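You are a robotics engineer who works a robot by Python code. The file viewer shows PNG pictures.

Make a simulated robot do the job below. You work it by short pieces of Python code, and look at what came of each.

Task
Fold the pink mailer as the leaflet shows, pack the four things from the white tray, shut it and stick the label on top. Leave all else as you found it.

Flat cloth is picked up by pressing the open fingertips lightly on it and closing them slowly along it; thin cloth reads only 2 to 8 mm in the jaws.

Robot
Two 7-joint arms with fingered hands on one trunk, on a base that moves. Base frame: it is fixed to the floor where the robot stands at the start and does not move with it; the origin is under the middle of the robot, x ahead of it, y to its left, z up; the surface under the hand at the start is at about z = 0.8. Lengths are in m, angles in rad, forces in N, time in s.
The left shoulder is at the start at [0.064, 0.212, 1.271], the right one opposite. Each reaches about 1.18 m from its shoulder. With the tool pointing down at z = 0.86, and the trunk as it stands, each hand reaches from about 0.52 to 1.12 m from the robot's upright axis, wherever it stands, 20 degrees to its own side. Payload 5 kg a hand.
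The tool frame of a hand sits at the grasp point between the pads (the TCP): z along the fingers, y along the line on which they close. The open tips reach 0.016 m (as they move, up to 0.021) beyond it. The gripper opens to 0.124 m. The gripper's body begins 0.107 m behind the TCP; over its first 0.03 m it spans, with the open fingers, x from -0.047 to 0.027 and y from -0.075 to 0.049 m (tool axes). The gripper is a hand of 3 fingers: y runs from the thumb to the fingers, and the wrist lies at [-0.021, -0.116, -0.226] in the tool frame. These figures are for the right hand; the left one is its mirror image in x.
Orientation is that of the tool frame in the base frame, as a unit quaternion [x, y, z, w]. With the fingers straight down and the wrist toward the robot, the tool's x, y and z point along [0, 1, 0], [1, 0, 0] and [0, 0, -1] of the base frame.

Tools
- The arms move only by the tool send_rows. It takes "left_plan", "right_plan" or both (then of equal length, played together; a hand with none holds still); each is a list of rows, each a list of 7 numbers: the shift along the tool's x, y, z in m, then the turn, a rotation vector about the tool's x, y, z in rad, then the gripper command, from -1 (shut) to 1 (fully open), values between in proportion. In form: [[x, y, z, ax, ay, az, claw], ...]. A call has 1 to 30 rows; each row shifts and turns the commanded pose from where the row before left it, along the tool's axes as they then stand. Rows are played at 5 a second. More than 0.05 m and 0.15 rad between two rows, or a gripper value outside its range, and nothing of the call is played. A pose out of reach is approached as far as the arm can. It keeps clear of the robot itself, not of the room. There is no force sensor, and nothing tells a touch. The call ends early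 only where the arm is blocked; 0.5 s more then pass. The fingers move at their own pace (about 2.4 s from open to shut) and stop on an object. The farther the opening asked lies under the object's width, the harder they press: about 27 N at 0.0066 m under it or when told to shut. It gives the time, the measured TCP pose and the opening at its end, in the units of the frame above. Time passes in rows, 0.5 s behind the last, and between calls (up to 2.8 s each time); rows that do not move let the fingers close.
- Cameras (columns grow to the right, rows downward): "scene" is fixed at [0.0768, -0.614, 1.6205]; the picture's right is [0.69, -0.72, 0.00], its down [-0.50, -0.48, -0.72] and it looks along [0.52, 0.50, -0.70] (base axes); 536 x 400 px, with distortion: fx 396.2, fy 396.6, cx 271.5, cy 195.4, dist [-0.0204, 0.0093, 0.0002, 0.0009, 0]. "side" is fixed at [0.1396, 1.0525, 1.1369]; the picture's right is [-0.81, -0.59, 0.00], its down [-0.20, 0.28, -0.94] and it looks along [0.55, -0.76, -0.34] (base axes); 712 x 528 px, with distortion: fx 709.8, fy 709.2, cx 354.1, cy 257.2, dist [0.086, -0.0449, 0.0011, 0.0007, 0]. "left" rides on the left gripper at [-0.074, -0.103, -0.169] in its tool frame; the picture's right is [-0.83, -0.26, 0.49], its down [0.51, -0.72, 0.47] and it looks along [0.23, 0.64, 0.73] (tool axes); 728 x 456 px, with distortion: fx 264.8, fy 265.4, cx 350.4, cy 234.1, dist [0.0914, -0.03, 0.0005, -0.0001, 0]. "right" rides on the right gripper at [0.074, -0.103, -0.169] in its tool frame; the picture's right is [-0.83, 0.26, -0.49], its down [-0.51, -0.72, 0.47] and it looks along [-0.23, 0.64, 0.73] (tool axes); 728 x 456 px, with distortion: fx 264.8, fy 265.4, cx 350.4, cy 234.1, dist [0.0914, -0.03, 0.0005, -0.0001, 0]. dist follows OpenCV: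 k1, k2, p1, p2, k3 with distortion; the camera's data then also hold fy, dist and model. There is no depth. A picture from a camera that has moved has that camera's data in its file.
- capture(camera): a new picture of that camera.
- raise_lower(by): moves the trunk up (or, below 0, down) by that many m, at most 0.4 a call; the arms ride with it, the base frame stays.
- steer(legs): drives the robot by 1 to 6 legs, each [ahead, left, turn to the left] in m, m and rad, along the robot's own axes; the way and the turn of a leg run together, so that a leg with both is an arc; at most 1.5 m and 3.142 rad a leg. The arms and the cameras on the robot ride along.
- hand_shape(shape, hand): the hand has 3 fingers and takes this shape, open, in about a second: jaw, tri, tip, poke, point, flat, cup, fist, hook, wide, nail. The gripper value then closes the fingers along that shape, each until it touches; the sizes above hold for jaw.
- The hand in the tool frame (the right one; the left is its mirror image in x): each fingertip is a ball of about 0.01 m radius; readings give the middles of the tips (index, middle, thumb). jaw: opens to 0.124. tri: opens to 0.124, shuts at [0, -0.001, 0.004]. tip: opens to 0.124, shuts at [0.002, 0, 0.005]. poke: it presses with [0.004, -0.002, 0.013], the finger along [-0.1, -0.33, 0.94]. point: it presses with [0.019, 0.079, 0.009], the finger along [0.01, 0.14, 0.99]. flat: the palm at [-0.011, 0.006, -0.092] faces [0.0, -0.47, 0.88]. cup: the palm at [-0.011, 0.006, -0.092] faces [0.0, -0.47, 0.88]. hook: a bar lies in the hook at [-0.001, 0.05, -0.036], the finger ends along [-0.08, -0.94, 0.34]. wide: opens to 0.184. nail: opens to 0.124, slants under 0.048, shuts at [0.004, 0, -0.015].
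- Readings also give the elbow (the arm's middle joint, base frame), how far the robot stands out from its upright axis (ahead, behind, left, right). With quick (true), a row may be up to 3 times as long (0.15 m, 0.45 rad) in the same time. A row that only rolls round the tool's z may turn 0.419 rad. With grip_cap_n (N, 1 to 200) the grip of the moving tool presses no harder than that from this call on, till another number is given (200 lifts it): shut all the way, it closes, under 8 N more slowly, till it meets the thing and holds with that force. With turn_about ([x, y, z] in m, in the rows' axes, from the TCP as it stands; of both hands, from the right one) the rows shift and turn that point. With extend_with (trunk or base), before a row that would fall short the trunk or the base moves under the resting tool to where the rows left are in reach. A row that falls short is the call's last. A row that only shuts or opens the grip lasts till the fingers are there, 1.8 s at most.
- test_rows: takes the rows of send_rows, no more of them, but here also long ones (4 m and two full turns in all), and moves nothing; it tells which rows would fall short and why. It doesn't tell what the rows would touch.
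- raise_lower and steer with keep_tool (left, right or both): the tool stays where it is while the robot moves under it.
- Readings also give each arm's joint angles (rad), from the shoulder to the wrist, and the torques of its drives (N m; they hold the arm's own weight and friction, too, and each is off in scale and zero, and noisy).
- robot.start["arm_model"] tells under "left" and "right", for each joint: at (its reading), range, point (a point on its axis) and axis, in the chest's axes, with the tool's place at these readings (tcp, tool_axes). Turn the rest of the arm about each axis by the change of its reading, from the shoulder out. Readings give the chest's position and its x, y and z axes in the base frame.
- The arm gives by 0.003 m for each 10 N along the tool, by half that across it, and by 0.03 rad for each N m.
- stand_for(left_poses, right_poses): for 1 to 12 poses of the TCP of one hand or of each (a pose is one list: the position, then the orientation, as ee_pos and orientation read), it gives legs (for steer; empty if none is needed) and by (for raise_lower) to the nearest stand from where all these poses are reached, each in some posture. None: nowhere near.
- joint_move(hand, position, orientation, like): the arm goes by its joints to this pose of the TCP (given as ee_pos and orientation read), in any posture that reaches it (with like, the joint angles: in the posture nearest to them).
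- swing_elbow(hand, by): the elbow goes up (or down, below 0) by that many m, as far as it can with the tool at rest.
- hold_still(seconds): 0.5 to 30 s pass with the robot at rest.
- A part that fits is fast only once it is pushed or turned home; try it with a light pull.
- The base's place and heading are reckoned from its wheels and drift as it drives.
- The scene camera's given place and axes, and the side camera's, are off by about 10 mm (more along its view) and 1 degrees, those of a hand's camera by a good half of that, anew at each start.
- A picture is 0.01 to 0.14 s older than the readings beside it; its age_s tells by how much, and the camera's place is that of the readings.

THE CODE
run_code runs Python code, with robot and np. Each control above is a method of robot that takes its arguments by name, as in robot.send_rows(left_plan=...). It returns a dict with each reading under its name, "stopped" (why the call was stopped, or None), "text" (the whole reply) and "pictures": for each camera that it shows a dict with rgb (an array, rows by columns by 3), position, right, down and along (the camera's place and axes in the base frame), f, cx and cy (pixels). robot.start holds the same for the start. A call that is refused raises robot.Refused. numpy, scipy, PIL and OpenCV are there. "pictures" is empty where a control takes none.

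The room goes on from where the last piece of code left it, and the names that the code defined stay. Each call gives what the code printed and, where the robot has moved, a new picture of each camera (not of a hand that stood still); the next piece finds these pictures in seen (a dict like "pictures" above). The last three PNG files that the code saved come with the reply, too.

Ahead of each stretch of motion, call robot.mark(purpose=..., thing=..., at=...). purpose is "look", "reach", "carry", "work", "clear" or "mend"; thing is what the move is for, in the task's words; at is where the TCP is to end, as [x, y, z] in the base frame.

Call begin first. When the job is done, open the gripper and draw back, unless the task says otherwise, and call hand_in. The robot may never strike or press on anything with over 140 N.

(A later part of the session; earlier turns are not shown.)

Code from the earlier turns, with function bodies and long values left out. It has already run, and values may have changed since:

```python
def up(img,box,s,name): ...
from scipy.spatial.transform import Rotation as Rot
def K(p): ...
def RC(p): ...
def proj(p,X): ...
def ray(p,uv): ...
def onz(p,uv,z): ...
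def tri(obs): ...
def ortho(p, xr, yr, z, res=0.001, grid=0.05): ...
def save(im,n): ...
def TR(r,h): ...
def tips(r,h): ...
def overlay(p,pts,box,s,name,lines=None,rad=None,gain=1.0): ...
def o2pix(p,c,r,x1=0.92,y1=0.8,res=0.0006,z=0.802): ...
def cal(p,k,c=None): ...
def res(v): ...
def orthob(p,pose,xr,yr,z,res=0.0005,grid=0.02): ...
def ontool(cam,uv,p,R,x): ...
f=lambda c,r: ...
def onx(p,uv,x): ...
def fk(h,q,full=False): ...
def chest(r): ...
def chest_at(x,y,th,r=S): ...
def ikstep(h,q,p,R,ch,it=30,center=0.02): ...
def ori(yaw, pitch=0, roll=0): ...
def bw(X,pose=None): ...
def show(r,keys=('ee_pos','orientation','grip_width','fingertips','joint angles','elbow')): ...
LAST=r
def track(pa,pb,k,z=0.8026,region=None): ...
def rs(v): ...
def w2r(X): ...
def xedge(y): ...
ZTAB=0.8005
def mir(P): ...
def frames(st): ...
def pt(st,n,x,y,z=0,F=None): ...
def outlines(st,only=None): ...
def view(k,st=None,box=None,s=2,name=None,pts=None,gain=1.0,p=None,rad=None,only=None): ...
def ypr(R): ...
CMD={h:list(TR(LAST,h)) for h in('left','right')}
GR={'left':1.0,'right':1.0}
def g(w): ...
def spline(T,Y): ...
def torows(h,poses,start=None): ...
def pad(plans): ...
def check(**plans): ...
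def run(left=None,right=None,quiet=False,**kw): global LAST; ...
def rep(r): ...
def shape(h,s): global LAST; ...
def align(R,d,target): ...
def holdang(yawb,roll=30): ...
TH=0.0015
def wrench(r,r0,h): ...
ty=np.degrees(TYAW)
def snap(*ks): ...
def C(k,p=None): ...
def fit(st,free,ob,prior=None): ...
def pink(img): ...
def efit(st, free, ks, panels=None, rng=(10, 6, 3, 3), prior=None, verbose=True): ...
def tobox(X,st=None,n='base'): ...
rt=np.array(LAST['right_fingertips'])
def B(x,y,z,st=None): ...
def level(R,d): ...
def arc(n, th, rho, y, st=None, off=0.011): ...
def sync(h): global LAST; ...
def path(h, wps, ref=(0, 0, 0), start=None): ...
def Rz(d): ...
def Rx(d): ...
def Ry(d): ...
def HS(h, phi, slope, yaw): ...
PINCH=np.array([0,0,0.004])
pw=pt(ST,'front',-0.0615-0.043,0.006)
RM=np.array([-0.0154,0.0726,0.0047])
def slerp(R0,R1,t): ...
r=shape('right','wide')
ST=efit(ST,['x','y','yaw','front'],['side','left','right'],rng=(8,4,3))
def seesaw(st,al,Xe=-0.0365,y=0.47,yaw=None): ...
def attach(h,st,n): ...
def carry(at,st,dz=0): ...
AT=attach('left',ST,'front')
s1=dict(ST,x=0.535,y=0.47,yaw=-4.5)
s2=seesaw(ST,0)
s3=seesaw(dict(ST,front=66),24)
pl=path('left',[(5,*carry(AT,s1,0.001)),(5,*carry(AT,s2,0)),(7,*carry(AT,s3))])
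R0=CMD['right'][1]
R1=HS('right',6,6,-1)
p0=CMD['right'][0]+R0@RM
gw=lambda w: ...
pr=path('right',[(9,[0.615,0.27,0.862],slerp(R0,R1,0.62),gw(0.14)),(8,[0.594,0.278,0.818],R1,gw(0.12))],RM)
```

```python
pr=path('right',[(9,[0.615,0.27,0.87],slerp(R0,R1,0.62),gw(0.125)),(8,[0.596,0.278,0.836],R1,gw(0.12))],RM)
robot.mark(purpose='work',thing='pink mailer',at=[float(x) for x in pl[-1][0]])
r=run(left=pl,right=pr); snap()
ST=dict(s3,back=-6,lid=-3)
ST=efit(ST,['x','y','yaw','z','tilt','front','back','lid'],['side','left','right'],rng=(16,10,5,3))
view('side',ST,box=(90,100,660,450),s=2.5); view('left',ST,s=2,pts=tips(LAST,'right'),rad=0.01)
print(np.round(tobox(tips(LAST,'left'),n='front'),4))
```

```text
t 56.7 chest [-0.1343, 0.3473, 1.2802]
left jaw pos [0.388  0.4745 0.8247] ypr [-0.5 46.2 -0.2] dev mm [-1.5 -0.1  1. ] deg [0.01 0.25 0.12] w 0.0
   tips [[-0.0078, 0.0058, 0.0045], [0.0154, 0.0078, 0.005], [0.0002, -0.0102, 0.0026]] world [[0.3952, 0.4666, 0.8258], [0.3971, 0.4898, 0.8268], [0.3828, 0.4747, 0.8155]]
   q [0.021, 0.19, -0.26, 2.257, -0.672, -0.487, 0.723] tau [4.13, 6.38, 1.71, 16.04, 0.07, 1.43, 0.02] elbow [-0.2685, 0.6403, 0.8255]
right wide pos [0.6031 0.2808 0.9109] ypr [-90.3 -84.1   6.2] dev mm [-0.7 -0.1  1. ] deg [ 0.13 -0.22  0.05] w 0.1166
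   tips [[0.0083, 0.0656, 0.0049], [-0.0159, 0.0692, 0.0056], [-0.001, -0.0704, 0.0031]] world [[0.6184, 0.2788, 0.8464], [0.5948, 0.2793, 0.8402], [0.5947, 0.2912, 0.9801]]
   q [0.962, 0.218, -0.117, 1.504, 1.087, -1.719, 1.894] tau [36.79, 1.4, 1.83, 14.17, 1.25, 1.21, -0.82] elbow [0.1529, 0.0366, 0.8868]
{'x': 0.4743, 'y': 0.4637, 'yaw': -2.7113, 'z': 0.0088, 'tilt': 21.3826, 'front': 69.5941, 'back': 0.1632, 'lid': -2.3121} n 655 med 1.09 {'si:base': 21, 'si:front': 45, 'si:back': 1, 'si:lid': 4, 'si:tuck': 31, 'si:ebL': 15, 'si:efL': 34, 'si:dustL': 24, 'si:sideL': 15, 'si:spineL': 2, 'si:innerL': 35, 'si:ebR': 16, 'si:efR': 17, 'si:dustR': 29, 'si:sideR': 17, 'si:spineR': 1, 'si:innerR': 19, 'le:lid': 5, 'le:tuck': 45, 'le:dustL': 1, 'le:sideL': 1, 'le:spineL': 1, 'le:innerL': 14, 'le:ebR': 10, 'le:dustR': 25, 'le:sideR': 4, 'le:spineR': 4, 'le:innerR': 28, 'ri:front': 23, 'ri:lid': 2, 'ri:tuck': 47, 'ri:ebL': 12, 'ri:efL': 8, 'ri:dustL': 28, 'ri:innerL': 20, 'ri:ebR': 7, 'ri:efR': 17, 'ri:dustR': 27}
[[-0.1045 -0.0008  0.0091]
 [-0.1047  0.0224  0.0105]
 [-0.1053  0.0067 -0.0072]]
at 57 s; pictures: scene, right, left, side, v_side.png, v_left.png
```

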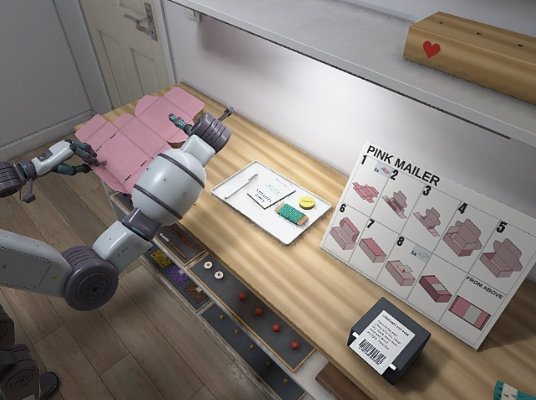

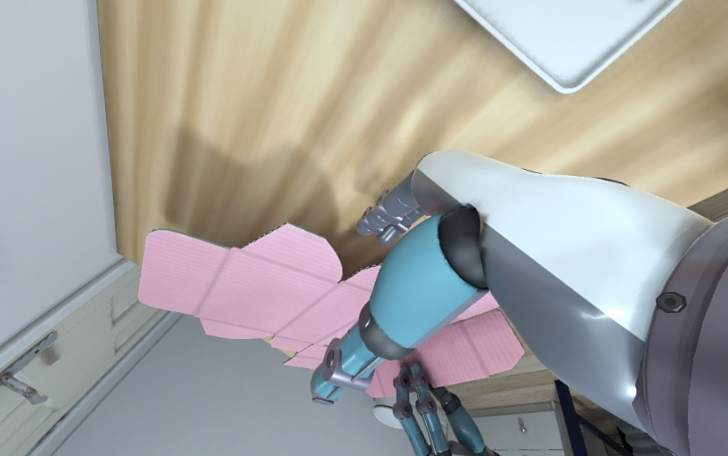

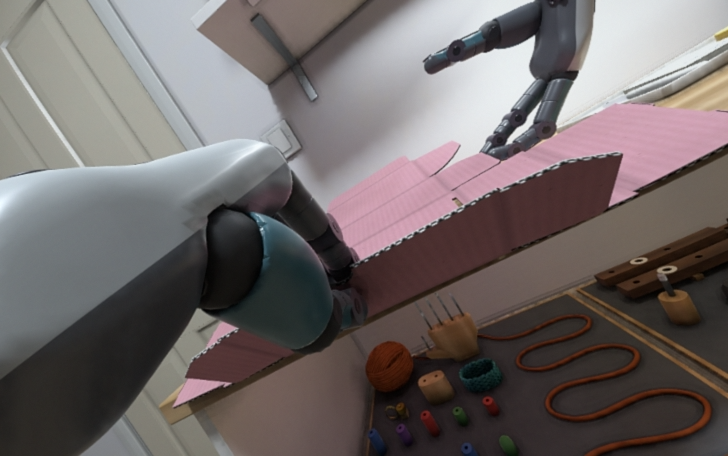

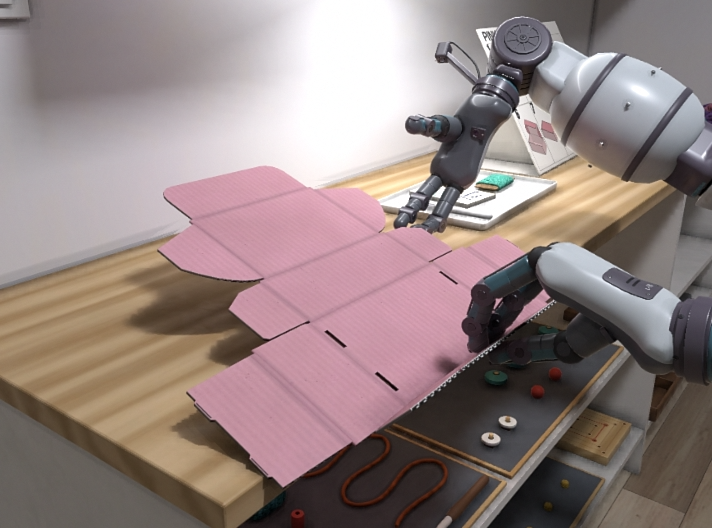

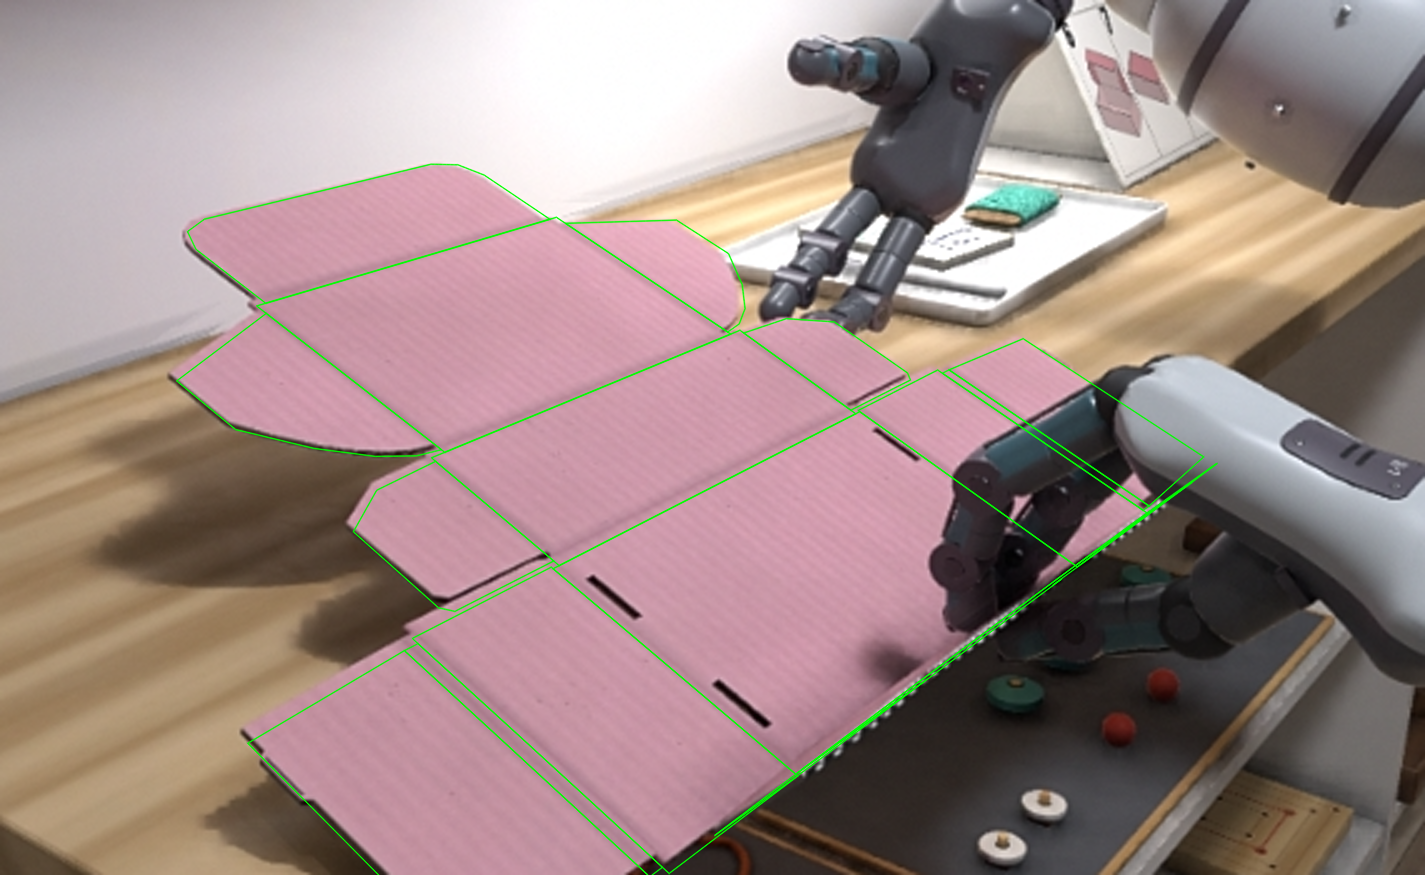

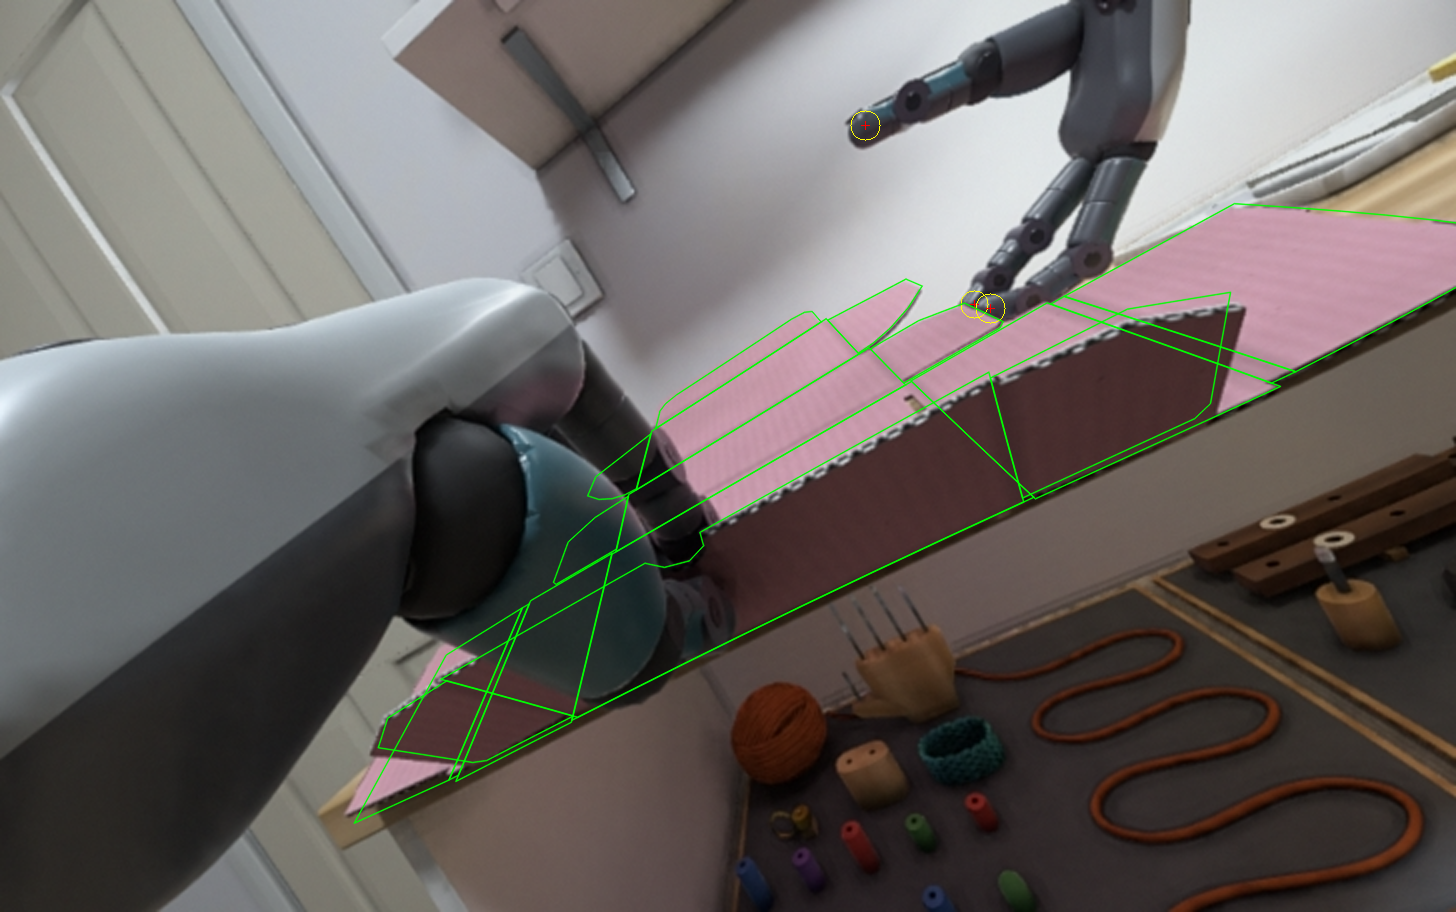

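```python
RM=np.array(LAST['right_fingertips'][1])
s4=dict(x=xedge(0.47)+0.0615+0.008,y=0.47,yaw=ty,front=69)
sm=seesaw(dict(s4,front=70),10,Xe=-0.042)
pl=path('left',[(8,None,None),(4,*carry(AT,sm)),(4,*carry(AT,s4,0.0005))])
R1=HS('right',6,6,-1)
pr=path('right',[(2,[0.592,0.287,0.823],R1),(6,[0.592,0.381,0.821],R1),(4,[0.607,0.382,0.821],HS('right',8,5,-1)),(4,[0.636,0.383,0.821],HS('right',10,4,-1))],RM)
check(left=pl,right=pr)
robot.mark(purpose='reach',thing='back wall of the pink mailer',at=[float(x) for x in pr[-1][0]])
r=run(left=pl,right=pr); snap()
ST=dict(s4,tilt=6,z=0.0065,front=75,back=10,lid=-2,ebR=10)
ST=efit(ST,['x','y','yaw','z','tilt','roll','front','back','lid','ebR'],['side','left','right'],rng=(20,12,6,3))
view('side',ST,box=(90,100,660,450),s=2.5); view('left',ST,s=2,pts=tips(LAST,'right'),rad=0.01)
print(np.round(tobox(tips(LAST,'right'),n='back'),4))
```

```text
left rows 16 max step 0.011 turn 0.105 ik err 0.0000 margin 0.18 elbow [-0.07  0.72  0.82] q [ 0.44  0.36 -0.38  2.28 -0.12 -1.27  0.54]
right rows 16 max step 0.022 turn 0.013 ik err 0.0000 margin 0.33 elbow [ 0.19 -0.    0.93] q [ 1.1   0.32 -0.53  1.38  1.29 -1.33  1.94]
every row is in reach
left fingertips at the last pose, as now bent (base frame): [[0.446, 0.467, 0.843], [0.448, 0.491, 0.843], [0.43, 0.477, 0.839]]
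right fingertips at the last pose, as now bent (base frame): [[0.66, 0.382, 0.828], [0.636, 0.382, 0.821], [0.628, 0.39, 0.962]]
t 60.4 chest [-0.134, 0.3473, 1.2804]
left jaw pos [0.4386 0.4754 0.8456] ypr [-0.3 19.4  0.1] dev mm [-0.5  0.4 -0.5] deg [0.07 0.08 0.27] w 0.0
   tips [[-0.0078, 0.0058, 0.0045], [0.0154, 0.0078, 0.005], [0.0002, -0.0102, 0.0026]] world [[0.4455, 0.4676, 0.8433], [0.4477, 0.4908, 0.8435], [0.4298, 0.4757, 0.8398]]
   q [0.417, 0.311, -0.344, 2.279, -0.129, -1.262, 0.48] tau [15.88, 9.46, 4.76, 14.83, -0.18, 1.63, 0.07] elbow [-0.0827, 0.694, 0.8138]
right wide pos [0.6391 0.3819 0.8918] ypr [-90.3 -86.1  10.1] dev mm [-0.5 -0.4 -0.3] deg [ 0.18 -0.1   0.02] w 0.1158
   tips [[0.0092, 0.0688, 0.0034], [-0.0159, 0.0692, 0.0056], [-0.001, -0.0704, 0.0031]] world [[0.6602, 0.3805, 0.8256], [0.6356, 0.3828, 0.8207], [0.6259, 0.3898, 0.9606]]
   q [1.042, 0.216, -0.363, 1.379, 1.159, -1.445, 1.897] tau [38.92, -2.18, 3.24, 15.69, 1.34, 1.45, -0.69] elbow [0.1832, 0.0452, 0.908]
{'x': 0.5117, 'y': 0.4655, 'yaw': -2.0667, 'z': 0.0157, 'tilt': 14.5903, 'roll': -0.1882, 'front': 88.4679, 'back': 0.3671, 'lid': 0.0667, 'ebR': 0.0708} n 638 med 0.73 {'si:base': 16, 'si:front': 15, 'si:lid': 4, 'si:tuck': 19, 'si:ebL': 14, 'si:efL': 4, 'si:dustL': 23, 'si:sideL': 13, 'si:spineL': 2, 'si:innerL': 40, 'si:ebR': 13, 'si:dustR': 28, 'si:sideR': 3, 'si:spineR': 2, 'si:innerR': 19, 'le:base': 17, 'le:front': 16, 'le:lid': 2, 'le:tuck': 47, 'le:efL': 9, 'le:dustL': 10, 'le:sideL': 12, 'le:spineL': 1, 'le:innerL': 30, 'le:ebR': 13, 'le:efR': 4, 'le:dustR': 25, 'le:sideR': 16, 'le:spineR': 2, 'le:innerR': 32, 'ri:front': 25, 'ri:lid': 4, 'ri:tuck': 47, 'ri:ebL': 15, 'ri:efL': 16, 'ri:dustL': 29, 'ri:sideL': 1, 'ri:spineL': 1, 'ri:innerL': 15, 'ri:ebR': 1, 'ri:efR':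 3, 'ri:dustR': 26, 'ri:innerR': 4}
[[ 0.1486 -0.0795 -0.0306]
 [ 0.1235 -0.0781 -0.029 ]
 [ 0.15   -0.0719  0.1087]]
at 60 s; pictures: scene, right, left, side, v_side.png, v_left.png
```

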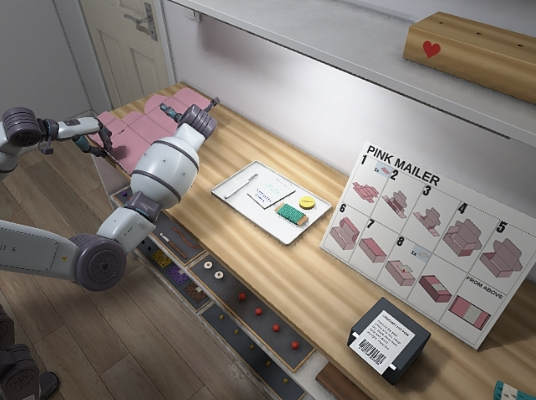

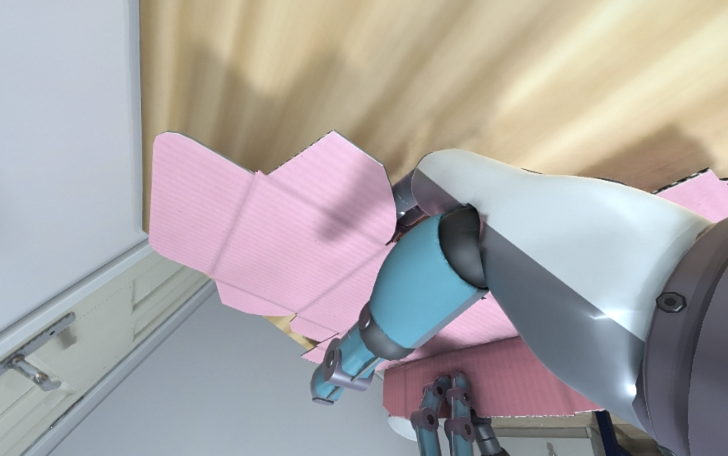

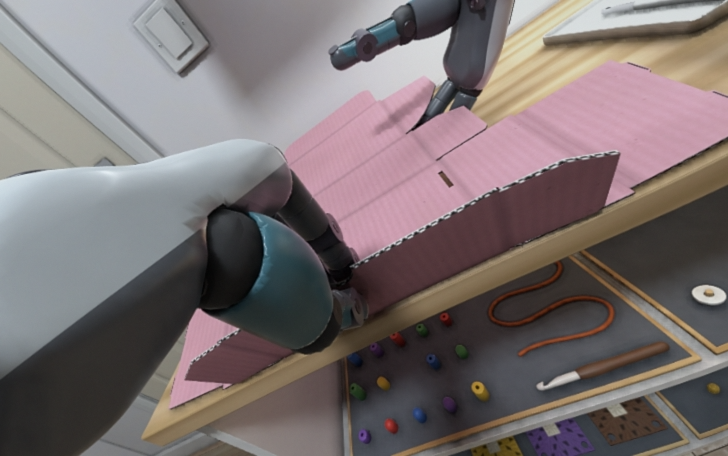

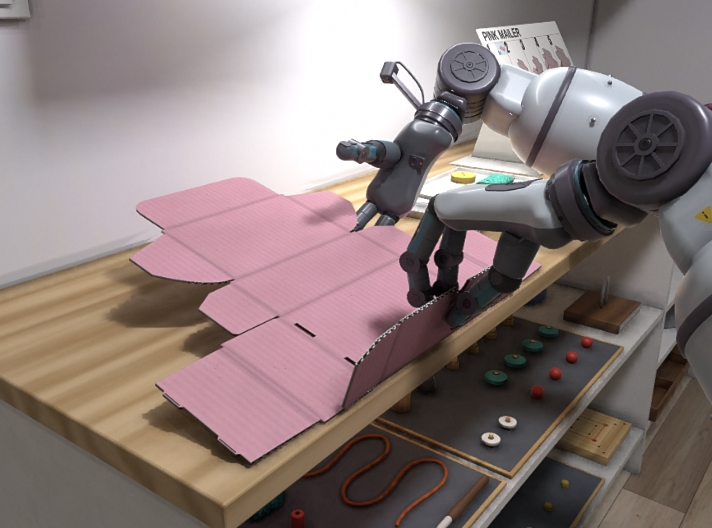

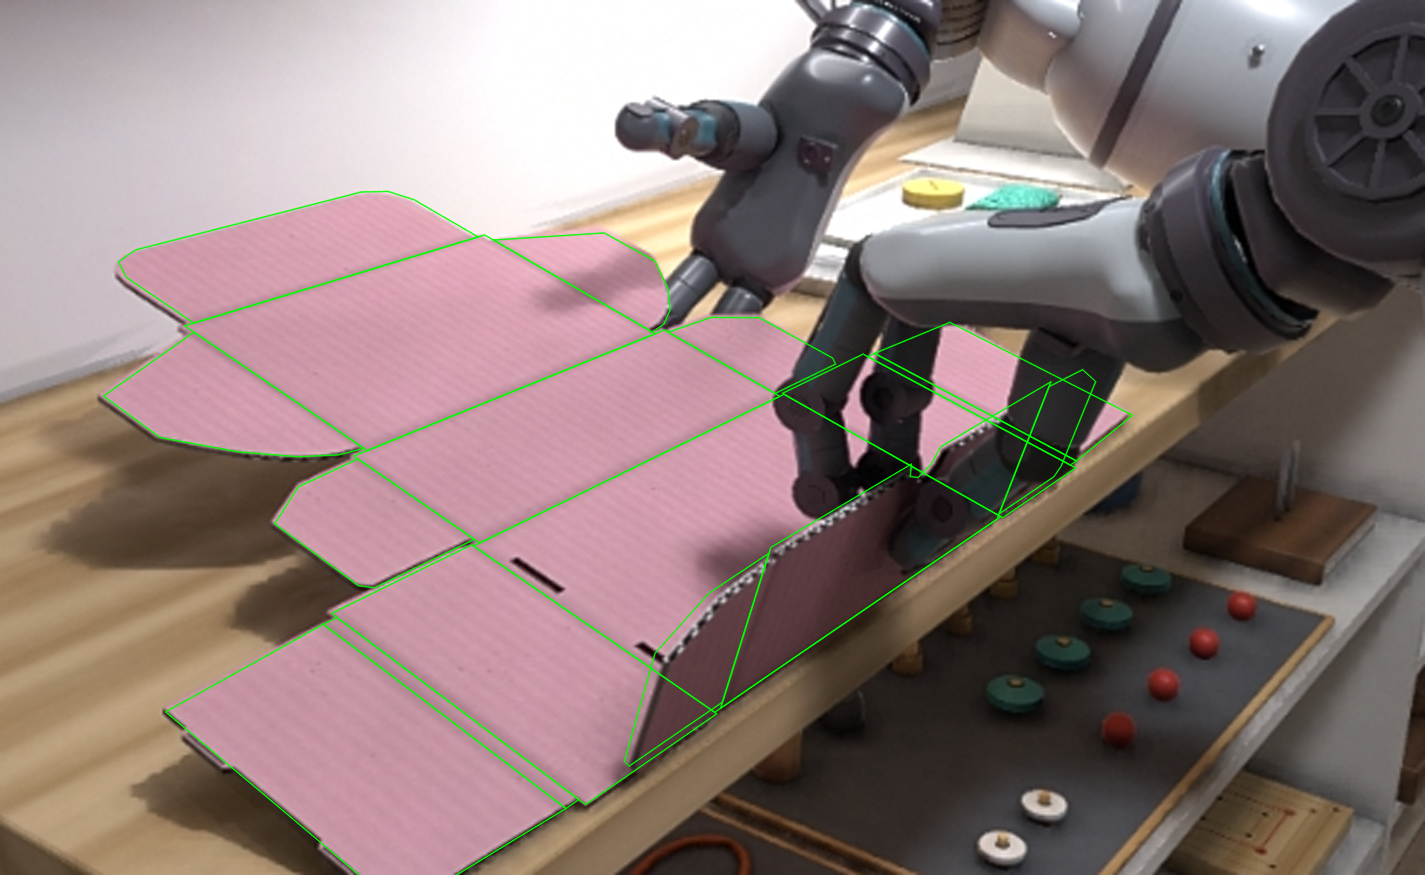

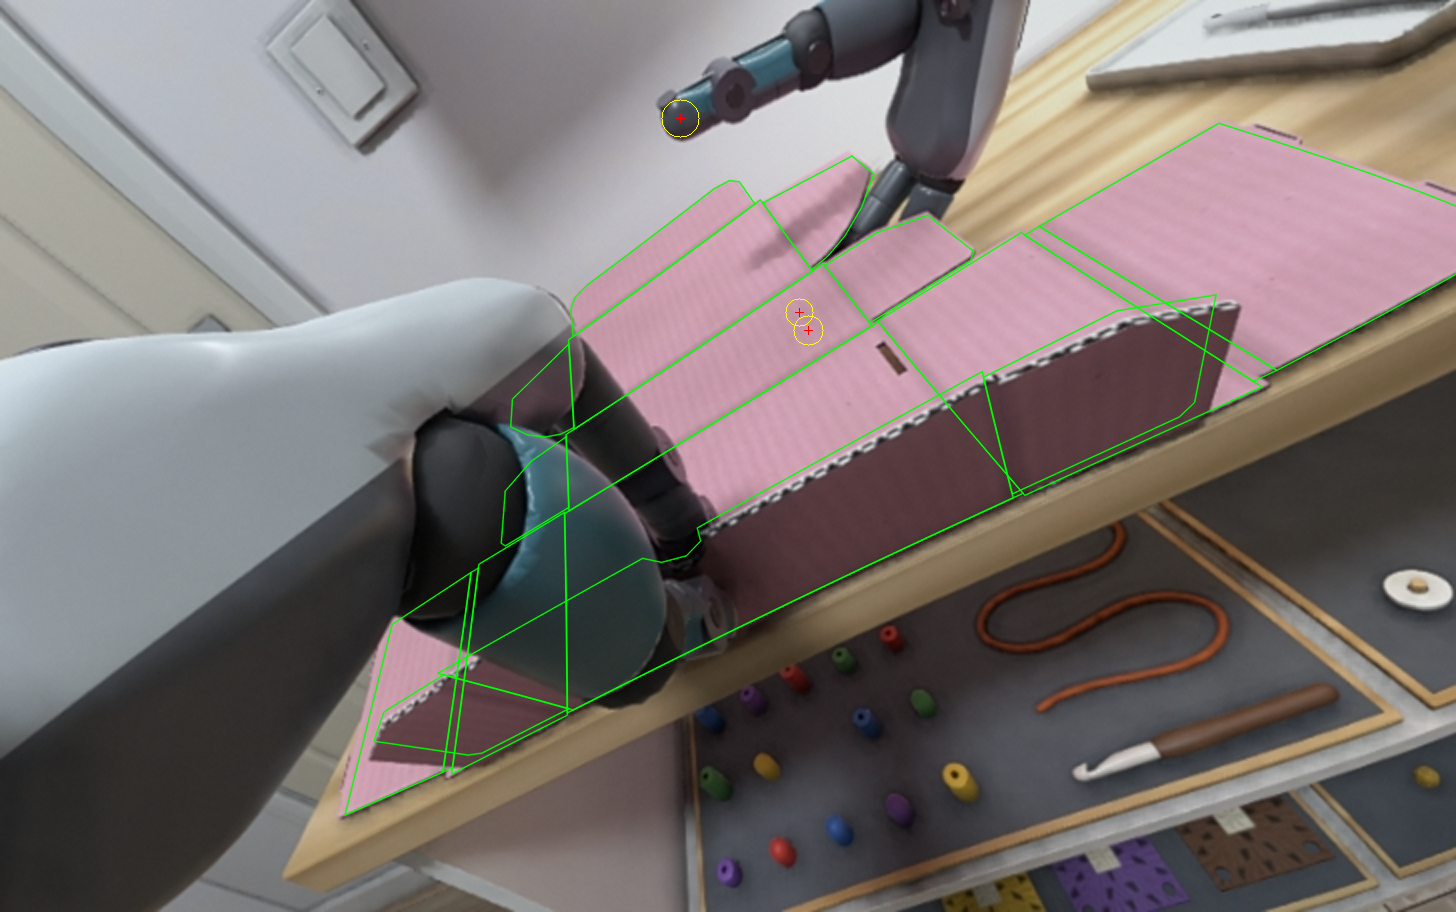

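```python
SF=dict(x=0.5135,y=0.467,yaw=-1.6)   # the base when flat
LF=np.array([0.004,0.0525,0.0045])
aH=(-15,16,0)
p0=CMD['left'][0]+CMD['left'][1]@LF
pl=path('left',[(3,p0+[0.001,-0.001,0.001],None,g(0.032)),(4,B(-0.012,-0.018,0.046,SF),(-8,18,0),g(0.072)),(3,B(-0.004,-0.033,0.032,SF),aH,g(0.085)),(4,B(-0.002,-0.034,0.0055,SF),aH,g(0.085)),(1,None,None)],LF)
pr=path('right',[(8,None,None),(7,arc(1,31,0.06,-0.083,SF),HS('right',17,-4,3))],RM)
check(left=pl,right=pr)
robot.mark(purpose='work',thing='base of the pink mailer',at=[float(x) for x in pl[-1][0]])
r=run(left=pl,right=pr); snap()
ST=dict(SF,front=73,back=30,ebR=10)
ST=efit(ST,['x','y','yaw','z','tilt','roll','front','back','lid','ebR'],['side','left','right'],rng=(20,12,6,3))
view('side',ST,box=(90,60,660,470),s=2.5); view('left',ST,s=2,pts=tips(LAST,'right'),rad=0.01)
print(np.round(tobox(tips(LAST,'right'),n='back'),4),np.round(tobox(tips(LAST,'left')),4))
```

```text
left rows 15 max step 0.009 turn 0.053 ik err 0.0000 margin 0.24 elbow [-0.05  0.75  0.84] q [ 0.5   0.44 -0.44  2.14  0.13 -1.11  0.39]
right rows 15 max step 0.004 turn 0.040 ik err 0.0000 margin 0.58 elbow [ 0.17 -0.01  0.92] q [ 1.03  0.34 -0.49  1.37  1.44 -1.25  1.71]
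every row is in reach
left fingertips at the last pose, as now bent (base frame): [[0.464, 0.434, 0.792], [0.472, 0.457, 0.793], [0.45, 0.447, 0.79]]
right fingertips at the last pose, as now bent (base frame): [[0.654, 0.38, 0.83], [0.63, 0.38, 0.823], [0.605, 0.367, 0.961]]
t 65.5 chest [-0.1348, 0.3484, 1.2797]
left jaw pos [0.4597 0.4427 0.8007] ypr [-15.5  17.7  -0.1] dev mm [0.1 0.1 4.8] deg [-0.58 -1.58 -0.49] w 0.0897
   tips [[-0.0087, 0.0524, 0.0052], [0.0161, 0.0579, 0.0045], [0.0002, -0.0537, 0.004]] world [[0.507, 0.4206, 0.8117], [0.5185, 0.4431, 0.814], [0.4116, 0.4562, 0.7806]]
   q [0.475, 0.396, -0.389, 2.143, 0.133, -1.089, 0.33] tau [12.17, 13.84, 4.83, 7.21, 0.15, -1.17, -0.19] elbow [-0.0587, 0.7303, 0.8287]
right wide pos [0.6252 0.3691 0.8939] ypr [-88.3 -94.2  17.2] dev mm [-0.1 -0.8  0.9] deg [ 0.07 -0.28 -0.02] w 0.1157
   tips [[0.0069, 0.0617, 0.0062], [-0.0155, 0.0685, 0.0047], [-0.001, -0.0704, 0.0031]] world [[0.6496, 0.3806, 0.8376], [0.6302, 0.379, 0.8244], [0.6034, 0.3663, 0.9609]]
   q [0.979, 0.218, -0.297, 1.374, 1.276, -1.391, 1.677] tau [38.09, -0.99, 3.07, 14.83, 1.54, 1.44, -0.81] elbow [0.1584, 0.0402, 0.8914]
{'x': 0.5184, 'y': 0.4667, 'yaw': -2.8461, 'z': 0.002, 'tilt': 1.1277, 'roll': 0.2075, 'front': 77.3692, 'back': 30.0874, 'lid': 0.3683, 'ebR': 3.5708} n 591 med 0.85 {'si:base': 24, 'si:front': 22, 'si:lid': 3, 'si:tuck': 35, 'si:ebL': 15, 'si:efL': 7, 'si:dustL': 17, 'si:sideL': 15, 'si:spineL': 2, 'si:innerL': 39, 'si:ebR': 9, 'si:efR': 4, 'si:dustR': 27, 'si:sideR': 4, 'si:innerR': 3, 'le:base': 19, 'le:front': 17, 'le:lid': 2, 'le:tuck': 36, 'le:efL': 3, 'le:sideL': 7, 'le:ebR': 15, 'le:efR': 3, 'le:dustR': 28, 'le:sideR': 15, 'le:spineR': 4, 'le:innerR': 39, 'ri:front': 23, 'ri:lid': 4, 'ri:tuck': 47, 'ri:ebL': 12, 'ri:efL':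 7, 'ri:dustL': 29, 'ri:innerL': 24, 'ri:ebR': 1, 'ri:efR': 10, 'ri:dustR': 16, 'ri:innerR': 4}
[[ 0.1419 -0.0794 -0.0097]
 [ 0.1186 -0.082  -0.011 ]
 [ 0.167  -0.0955  0.1193]] [[-0.0089 -0.0466  0.0087]
 [ 0.0015 -0.0235  0.0107]
 [-0.1066 -0.0159 -0.0206]]
at 65 s; pictures: scene, right, left, side, v_side.png, v_left.png
```

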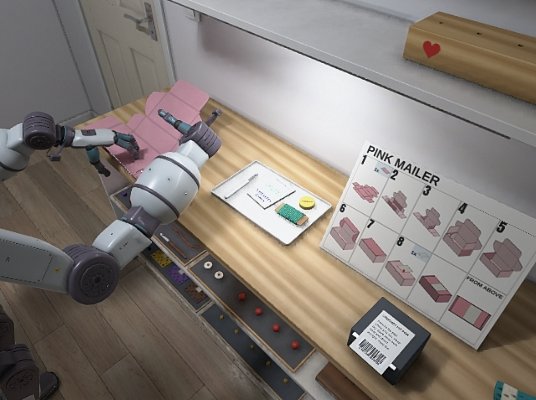

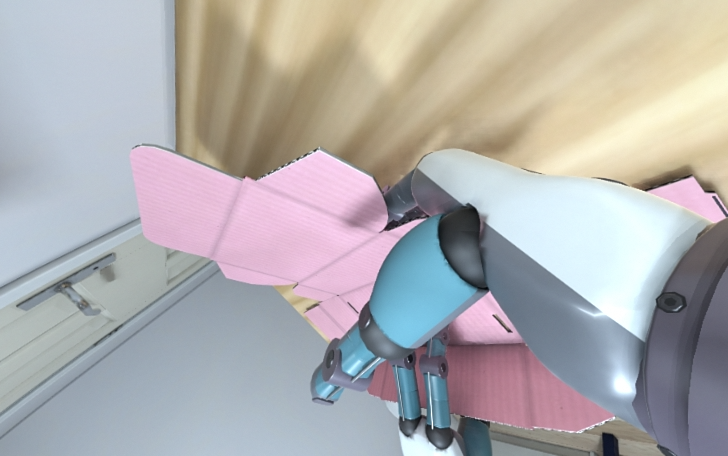

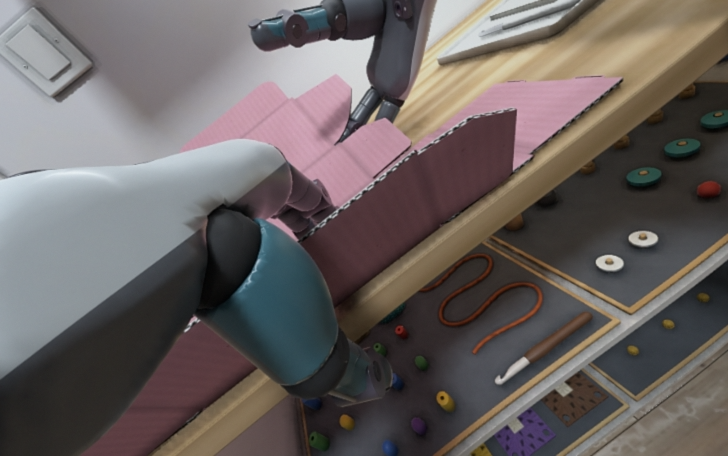

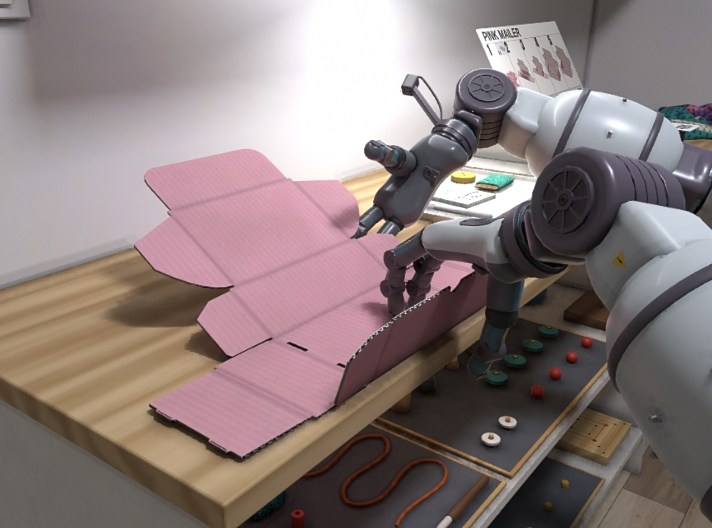

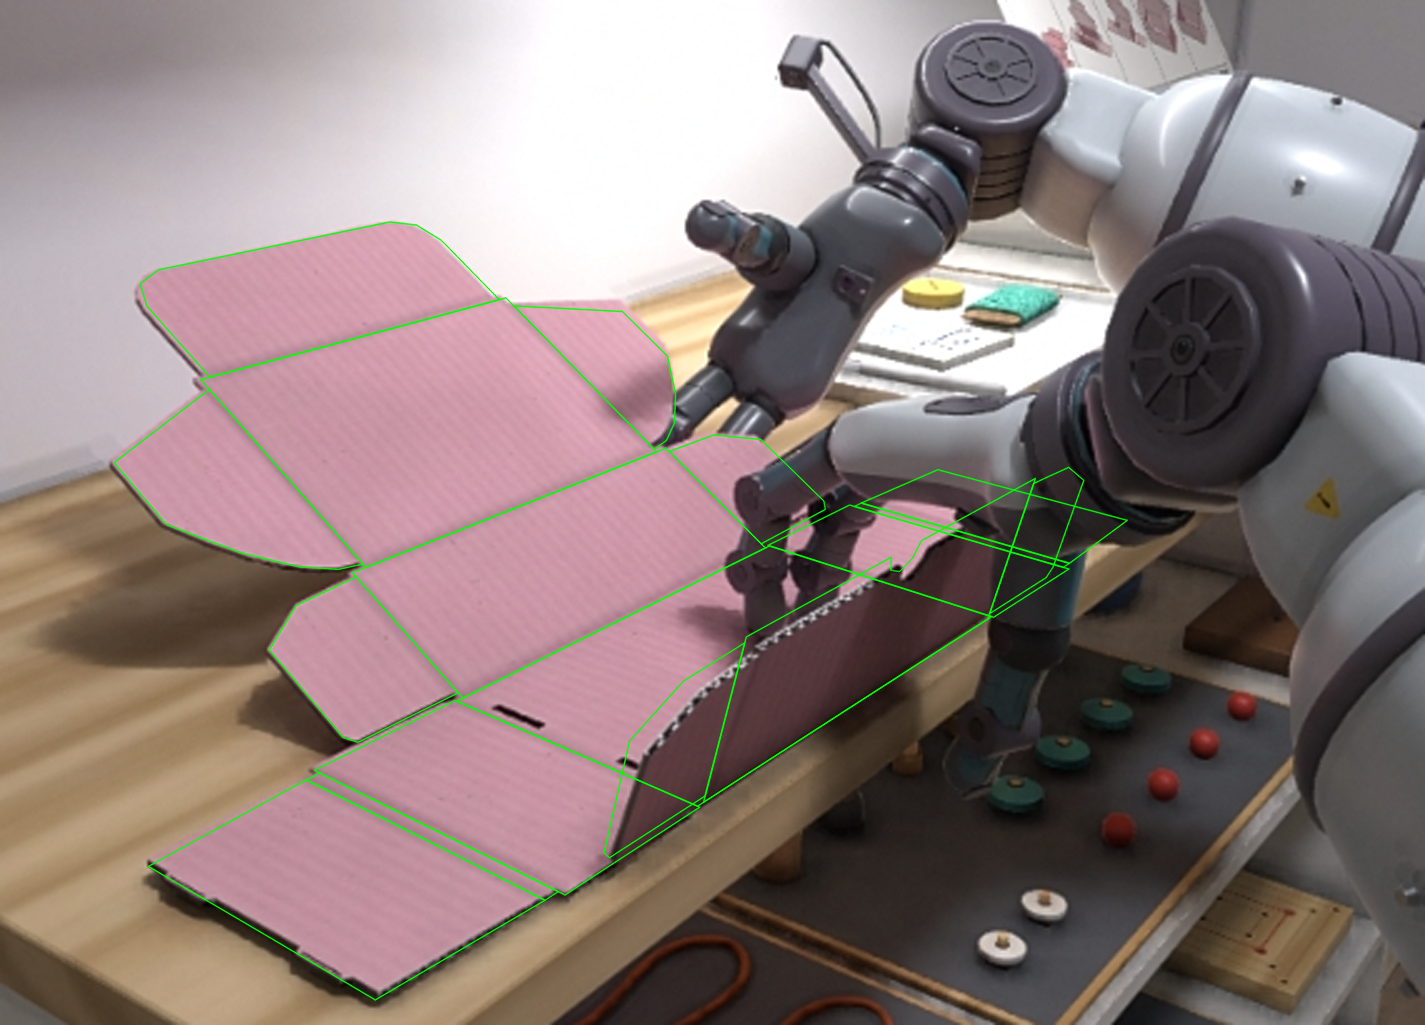

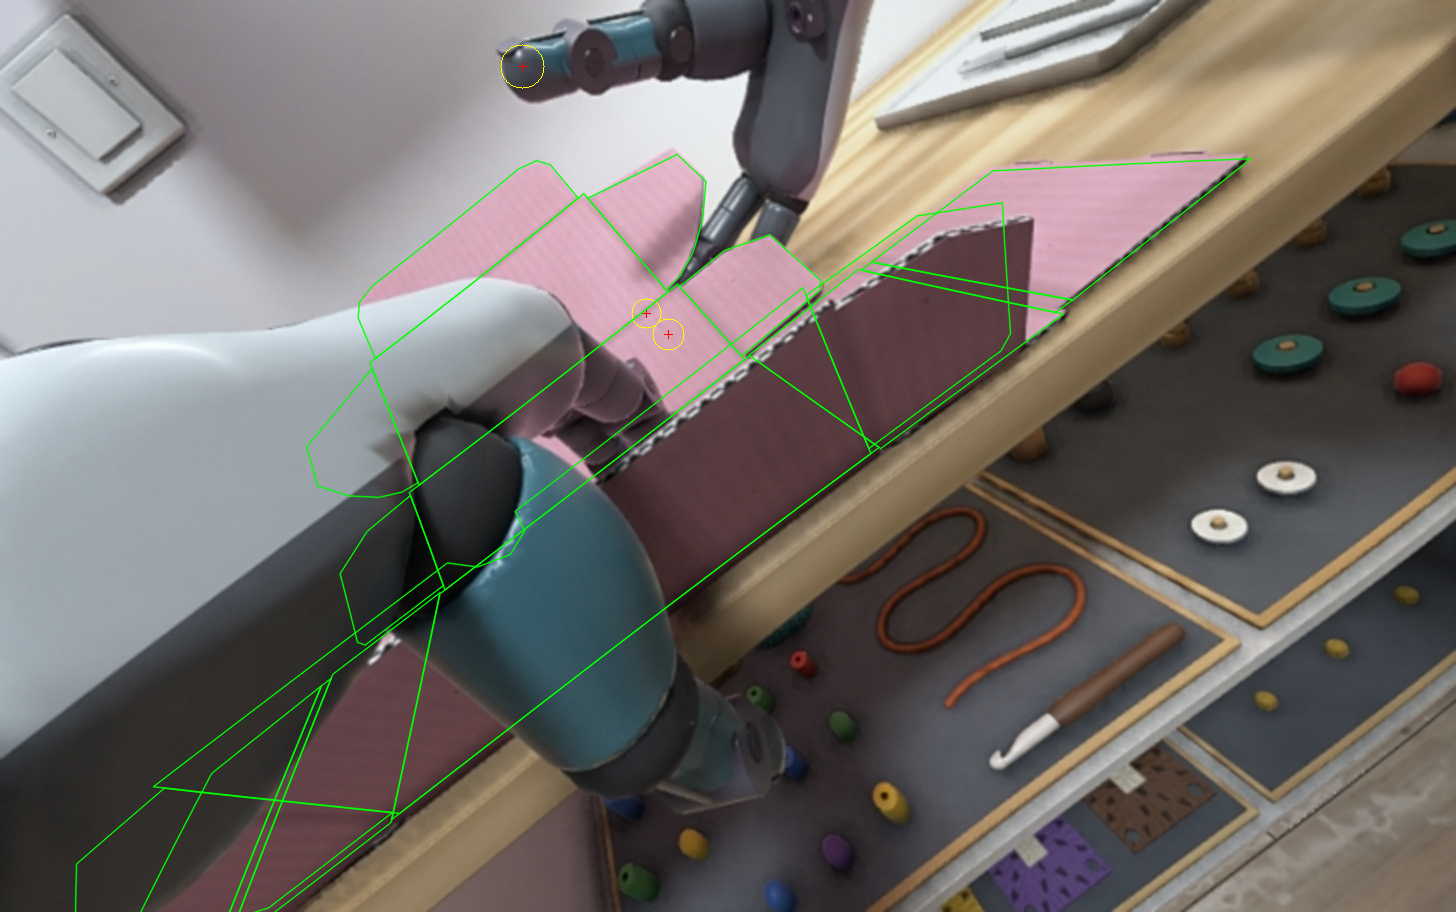

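```python
SF=dict(x=0.518,y=0.4668,yaw=-2.6)
pr=path('right',[(3,arc(1,58,0.061,-0.083,SF),HS('right',33,-2,5)),(3,arc(1,88,0.061,-0.083,SF),HS('right',48,2,7)),(3,arc(1,113,0.062,-0.083,SF),HS('right',58,4,8)),(3,arc(1,130,0.062,-0.083,SF),HS('right',63,5,8))],RM)
check(right=pr)
robot.mark(purpose='work',thing='back wall of the pink mailer',at=[float(x) for x in pr[-1][0]])
r=run(right=pr); snap()
ST=dict(SF,front=70,back=120,ebR=2)
ST=efit(ST,['x','y','yaw','back','lid'],['side','left','right'],rng=(20,12,6,3))
view('side',ST,box=(90,60,660,470),s=2.5); view('right',ST,s=2,pts=tips(LAST,'right'),rad=0.01)
print(np.round(tobox(tips(LAST,'right'),n='back'),4),np.round(tobox(tips(LAST,'left')),4))
```

```text
right rows 12 max step 0.016 turn 0.105 ik err 0.0000 margin 0.64 elbow [ 0.02 -0.03  0.84] q [ 0.65  0.39 -0.36  1.84  1.26 -0.93  1.11]
every row is in reach
right fingertips at the last pose, as now bent (base frame): [[0.549, 0.386, 0.88], [0.545, 0.382, 0.857], [0.427, 0.371, 0.933]]
t 68.4 chest [-0.1348, 0.3484, 1.2797]
left jaw pos [0.4599 0.4423 0.8028] ypr [-15.3  17.9   0.3] dev mm [ 0.3 -0.3  6.9] deg [-0.22 -1.86 -0.34] w 0.0865
   tips [[-0.0073, 0.052, 0.0043], [0.0145, 0.0513, 0.0048], [0.0003, -0.053, 0.0037]] world [[0.507, 0.4218, 0.8146], [0.5122, 0.4429, 0.814], [0.4124, 0.4557, 0.783]]
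   q [0.475, 0.393, -0.393, 2.145, 0.122, -1.093, 0.33] tau [10.55, 12.77, 4.67, 6.35, 0.45, -1.1, 0.04] elbow [-0.0577, 0.7283, 0.8252]
right wide pos [0.4906 0.3738 0.9035] ypr [-72.6 -78.8  63.1] dev mm [0.  0.4 1.8] deg [ 0.02 -0.54 -0.58] w 0.1156
   tips [[0.0093, 0.0694, 0.0035], [-0.0147, 0.0702, 0.0056], [-0.0001, -0.0701, 0.0025]] world [[0.5561, 0.3838, 0.8807], [0.5462, 0.3827, 0.8587], [0.4276, 0.3709, 0.9343]]
   q [0.62, 0.297, -0.271, 1.847, 1.199, -1.018, 1.068] tau [21.8, 0.38, 1.94, 14.47, 1.82, 0.73, -0.76] elbow [0.0042, 0.0037, 0.8259]
{'x': 0.5137, 'y': 0.4665, 'yaw': -3.7971, 'back': 119.1984, 'lid': 4.5212} n 645 med 1.0 {'si:base': 26, 'si:front': 25, 'si:lid': 5, 'si:tuck': 44, 'si:ebL': 16, 'si:efL': 7, 'si:dustL': 29, 'si:sideL': 15, 'si:spineL': 2, 'si:innerL': 40, 'si:efR': 6, 'si:dustR': 13, 'si:sideR': 2, 'si:innerR': 8, 'le:base': 20, 'le:front': 20, 'le:efL': 6, 'le:sideL': 10, 'le:spineL': 3, 'le:innerL': 1, 'le:ebR': 12, 'le:efR': 5, 'le:dustR': 1, 'le:sideR': 15, 'le:spineR': 4, 'le:innerR': 40, 'ri:base': 23, 'ri:front': 3, 'ri:back': 39, 'ri:lid': 25, 'ri:tuck': 50, 'ri:ebL': 36, 'ri:dustL': 43, 'ri:sideL': 13, 'ri:spineL': 1, 'ri:innerL': 12, 'ri:efR': 16, 'ri:innerR': 9}
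[[ 0.1375 -0.0797 -0.0268]
 [ 0.1231 -0.0815 -0.0075]
 [ 0.2464 -0.101   0.0582]] [[-3.800e-03 -4.510e-02  1.340e-02]
 [ 1.000e-04 -2.360e-02  1.280e-02]
 [-1.003e-01 -1.740e-02 -1.820e-02]]
at 68 s; pictures: scene, right, left, side, v_side.png, v_right.png
```

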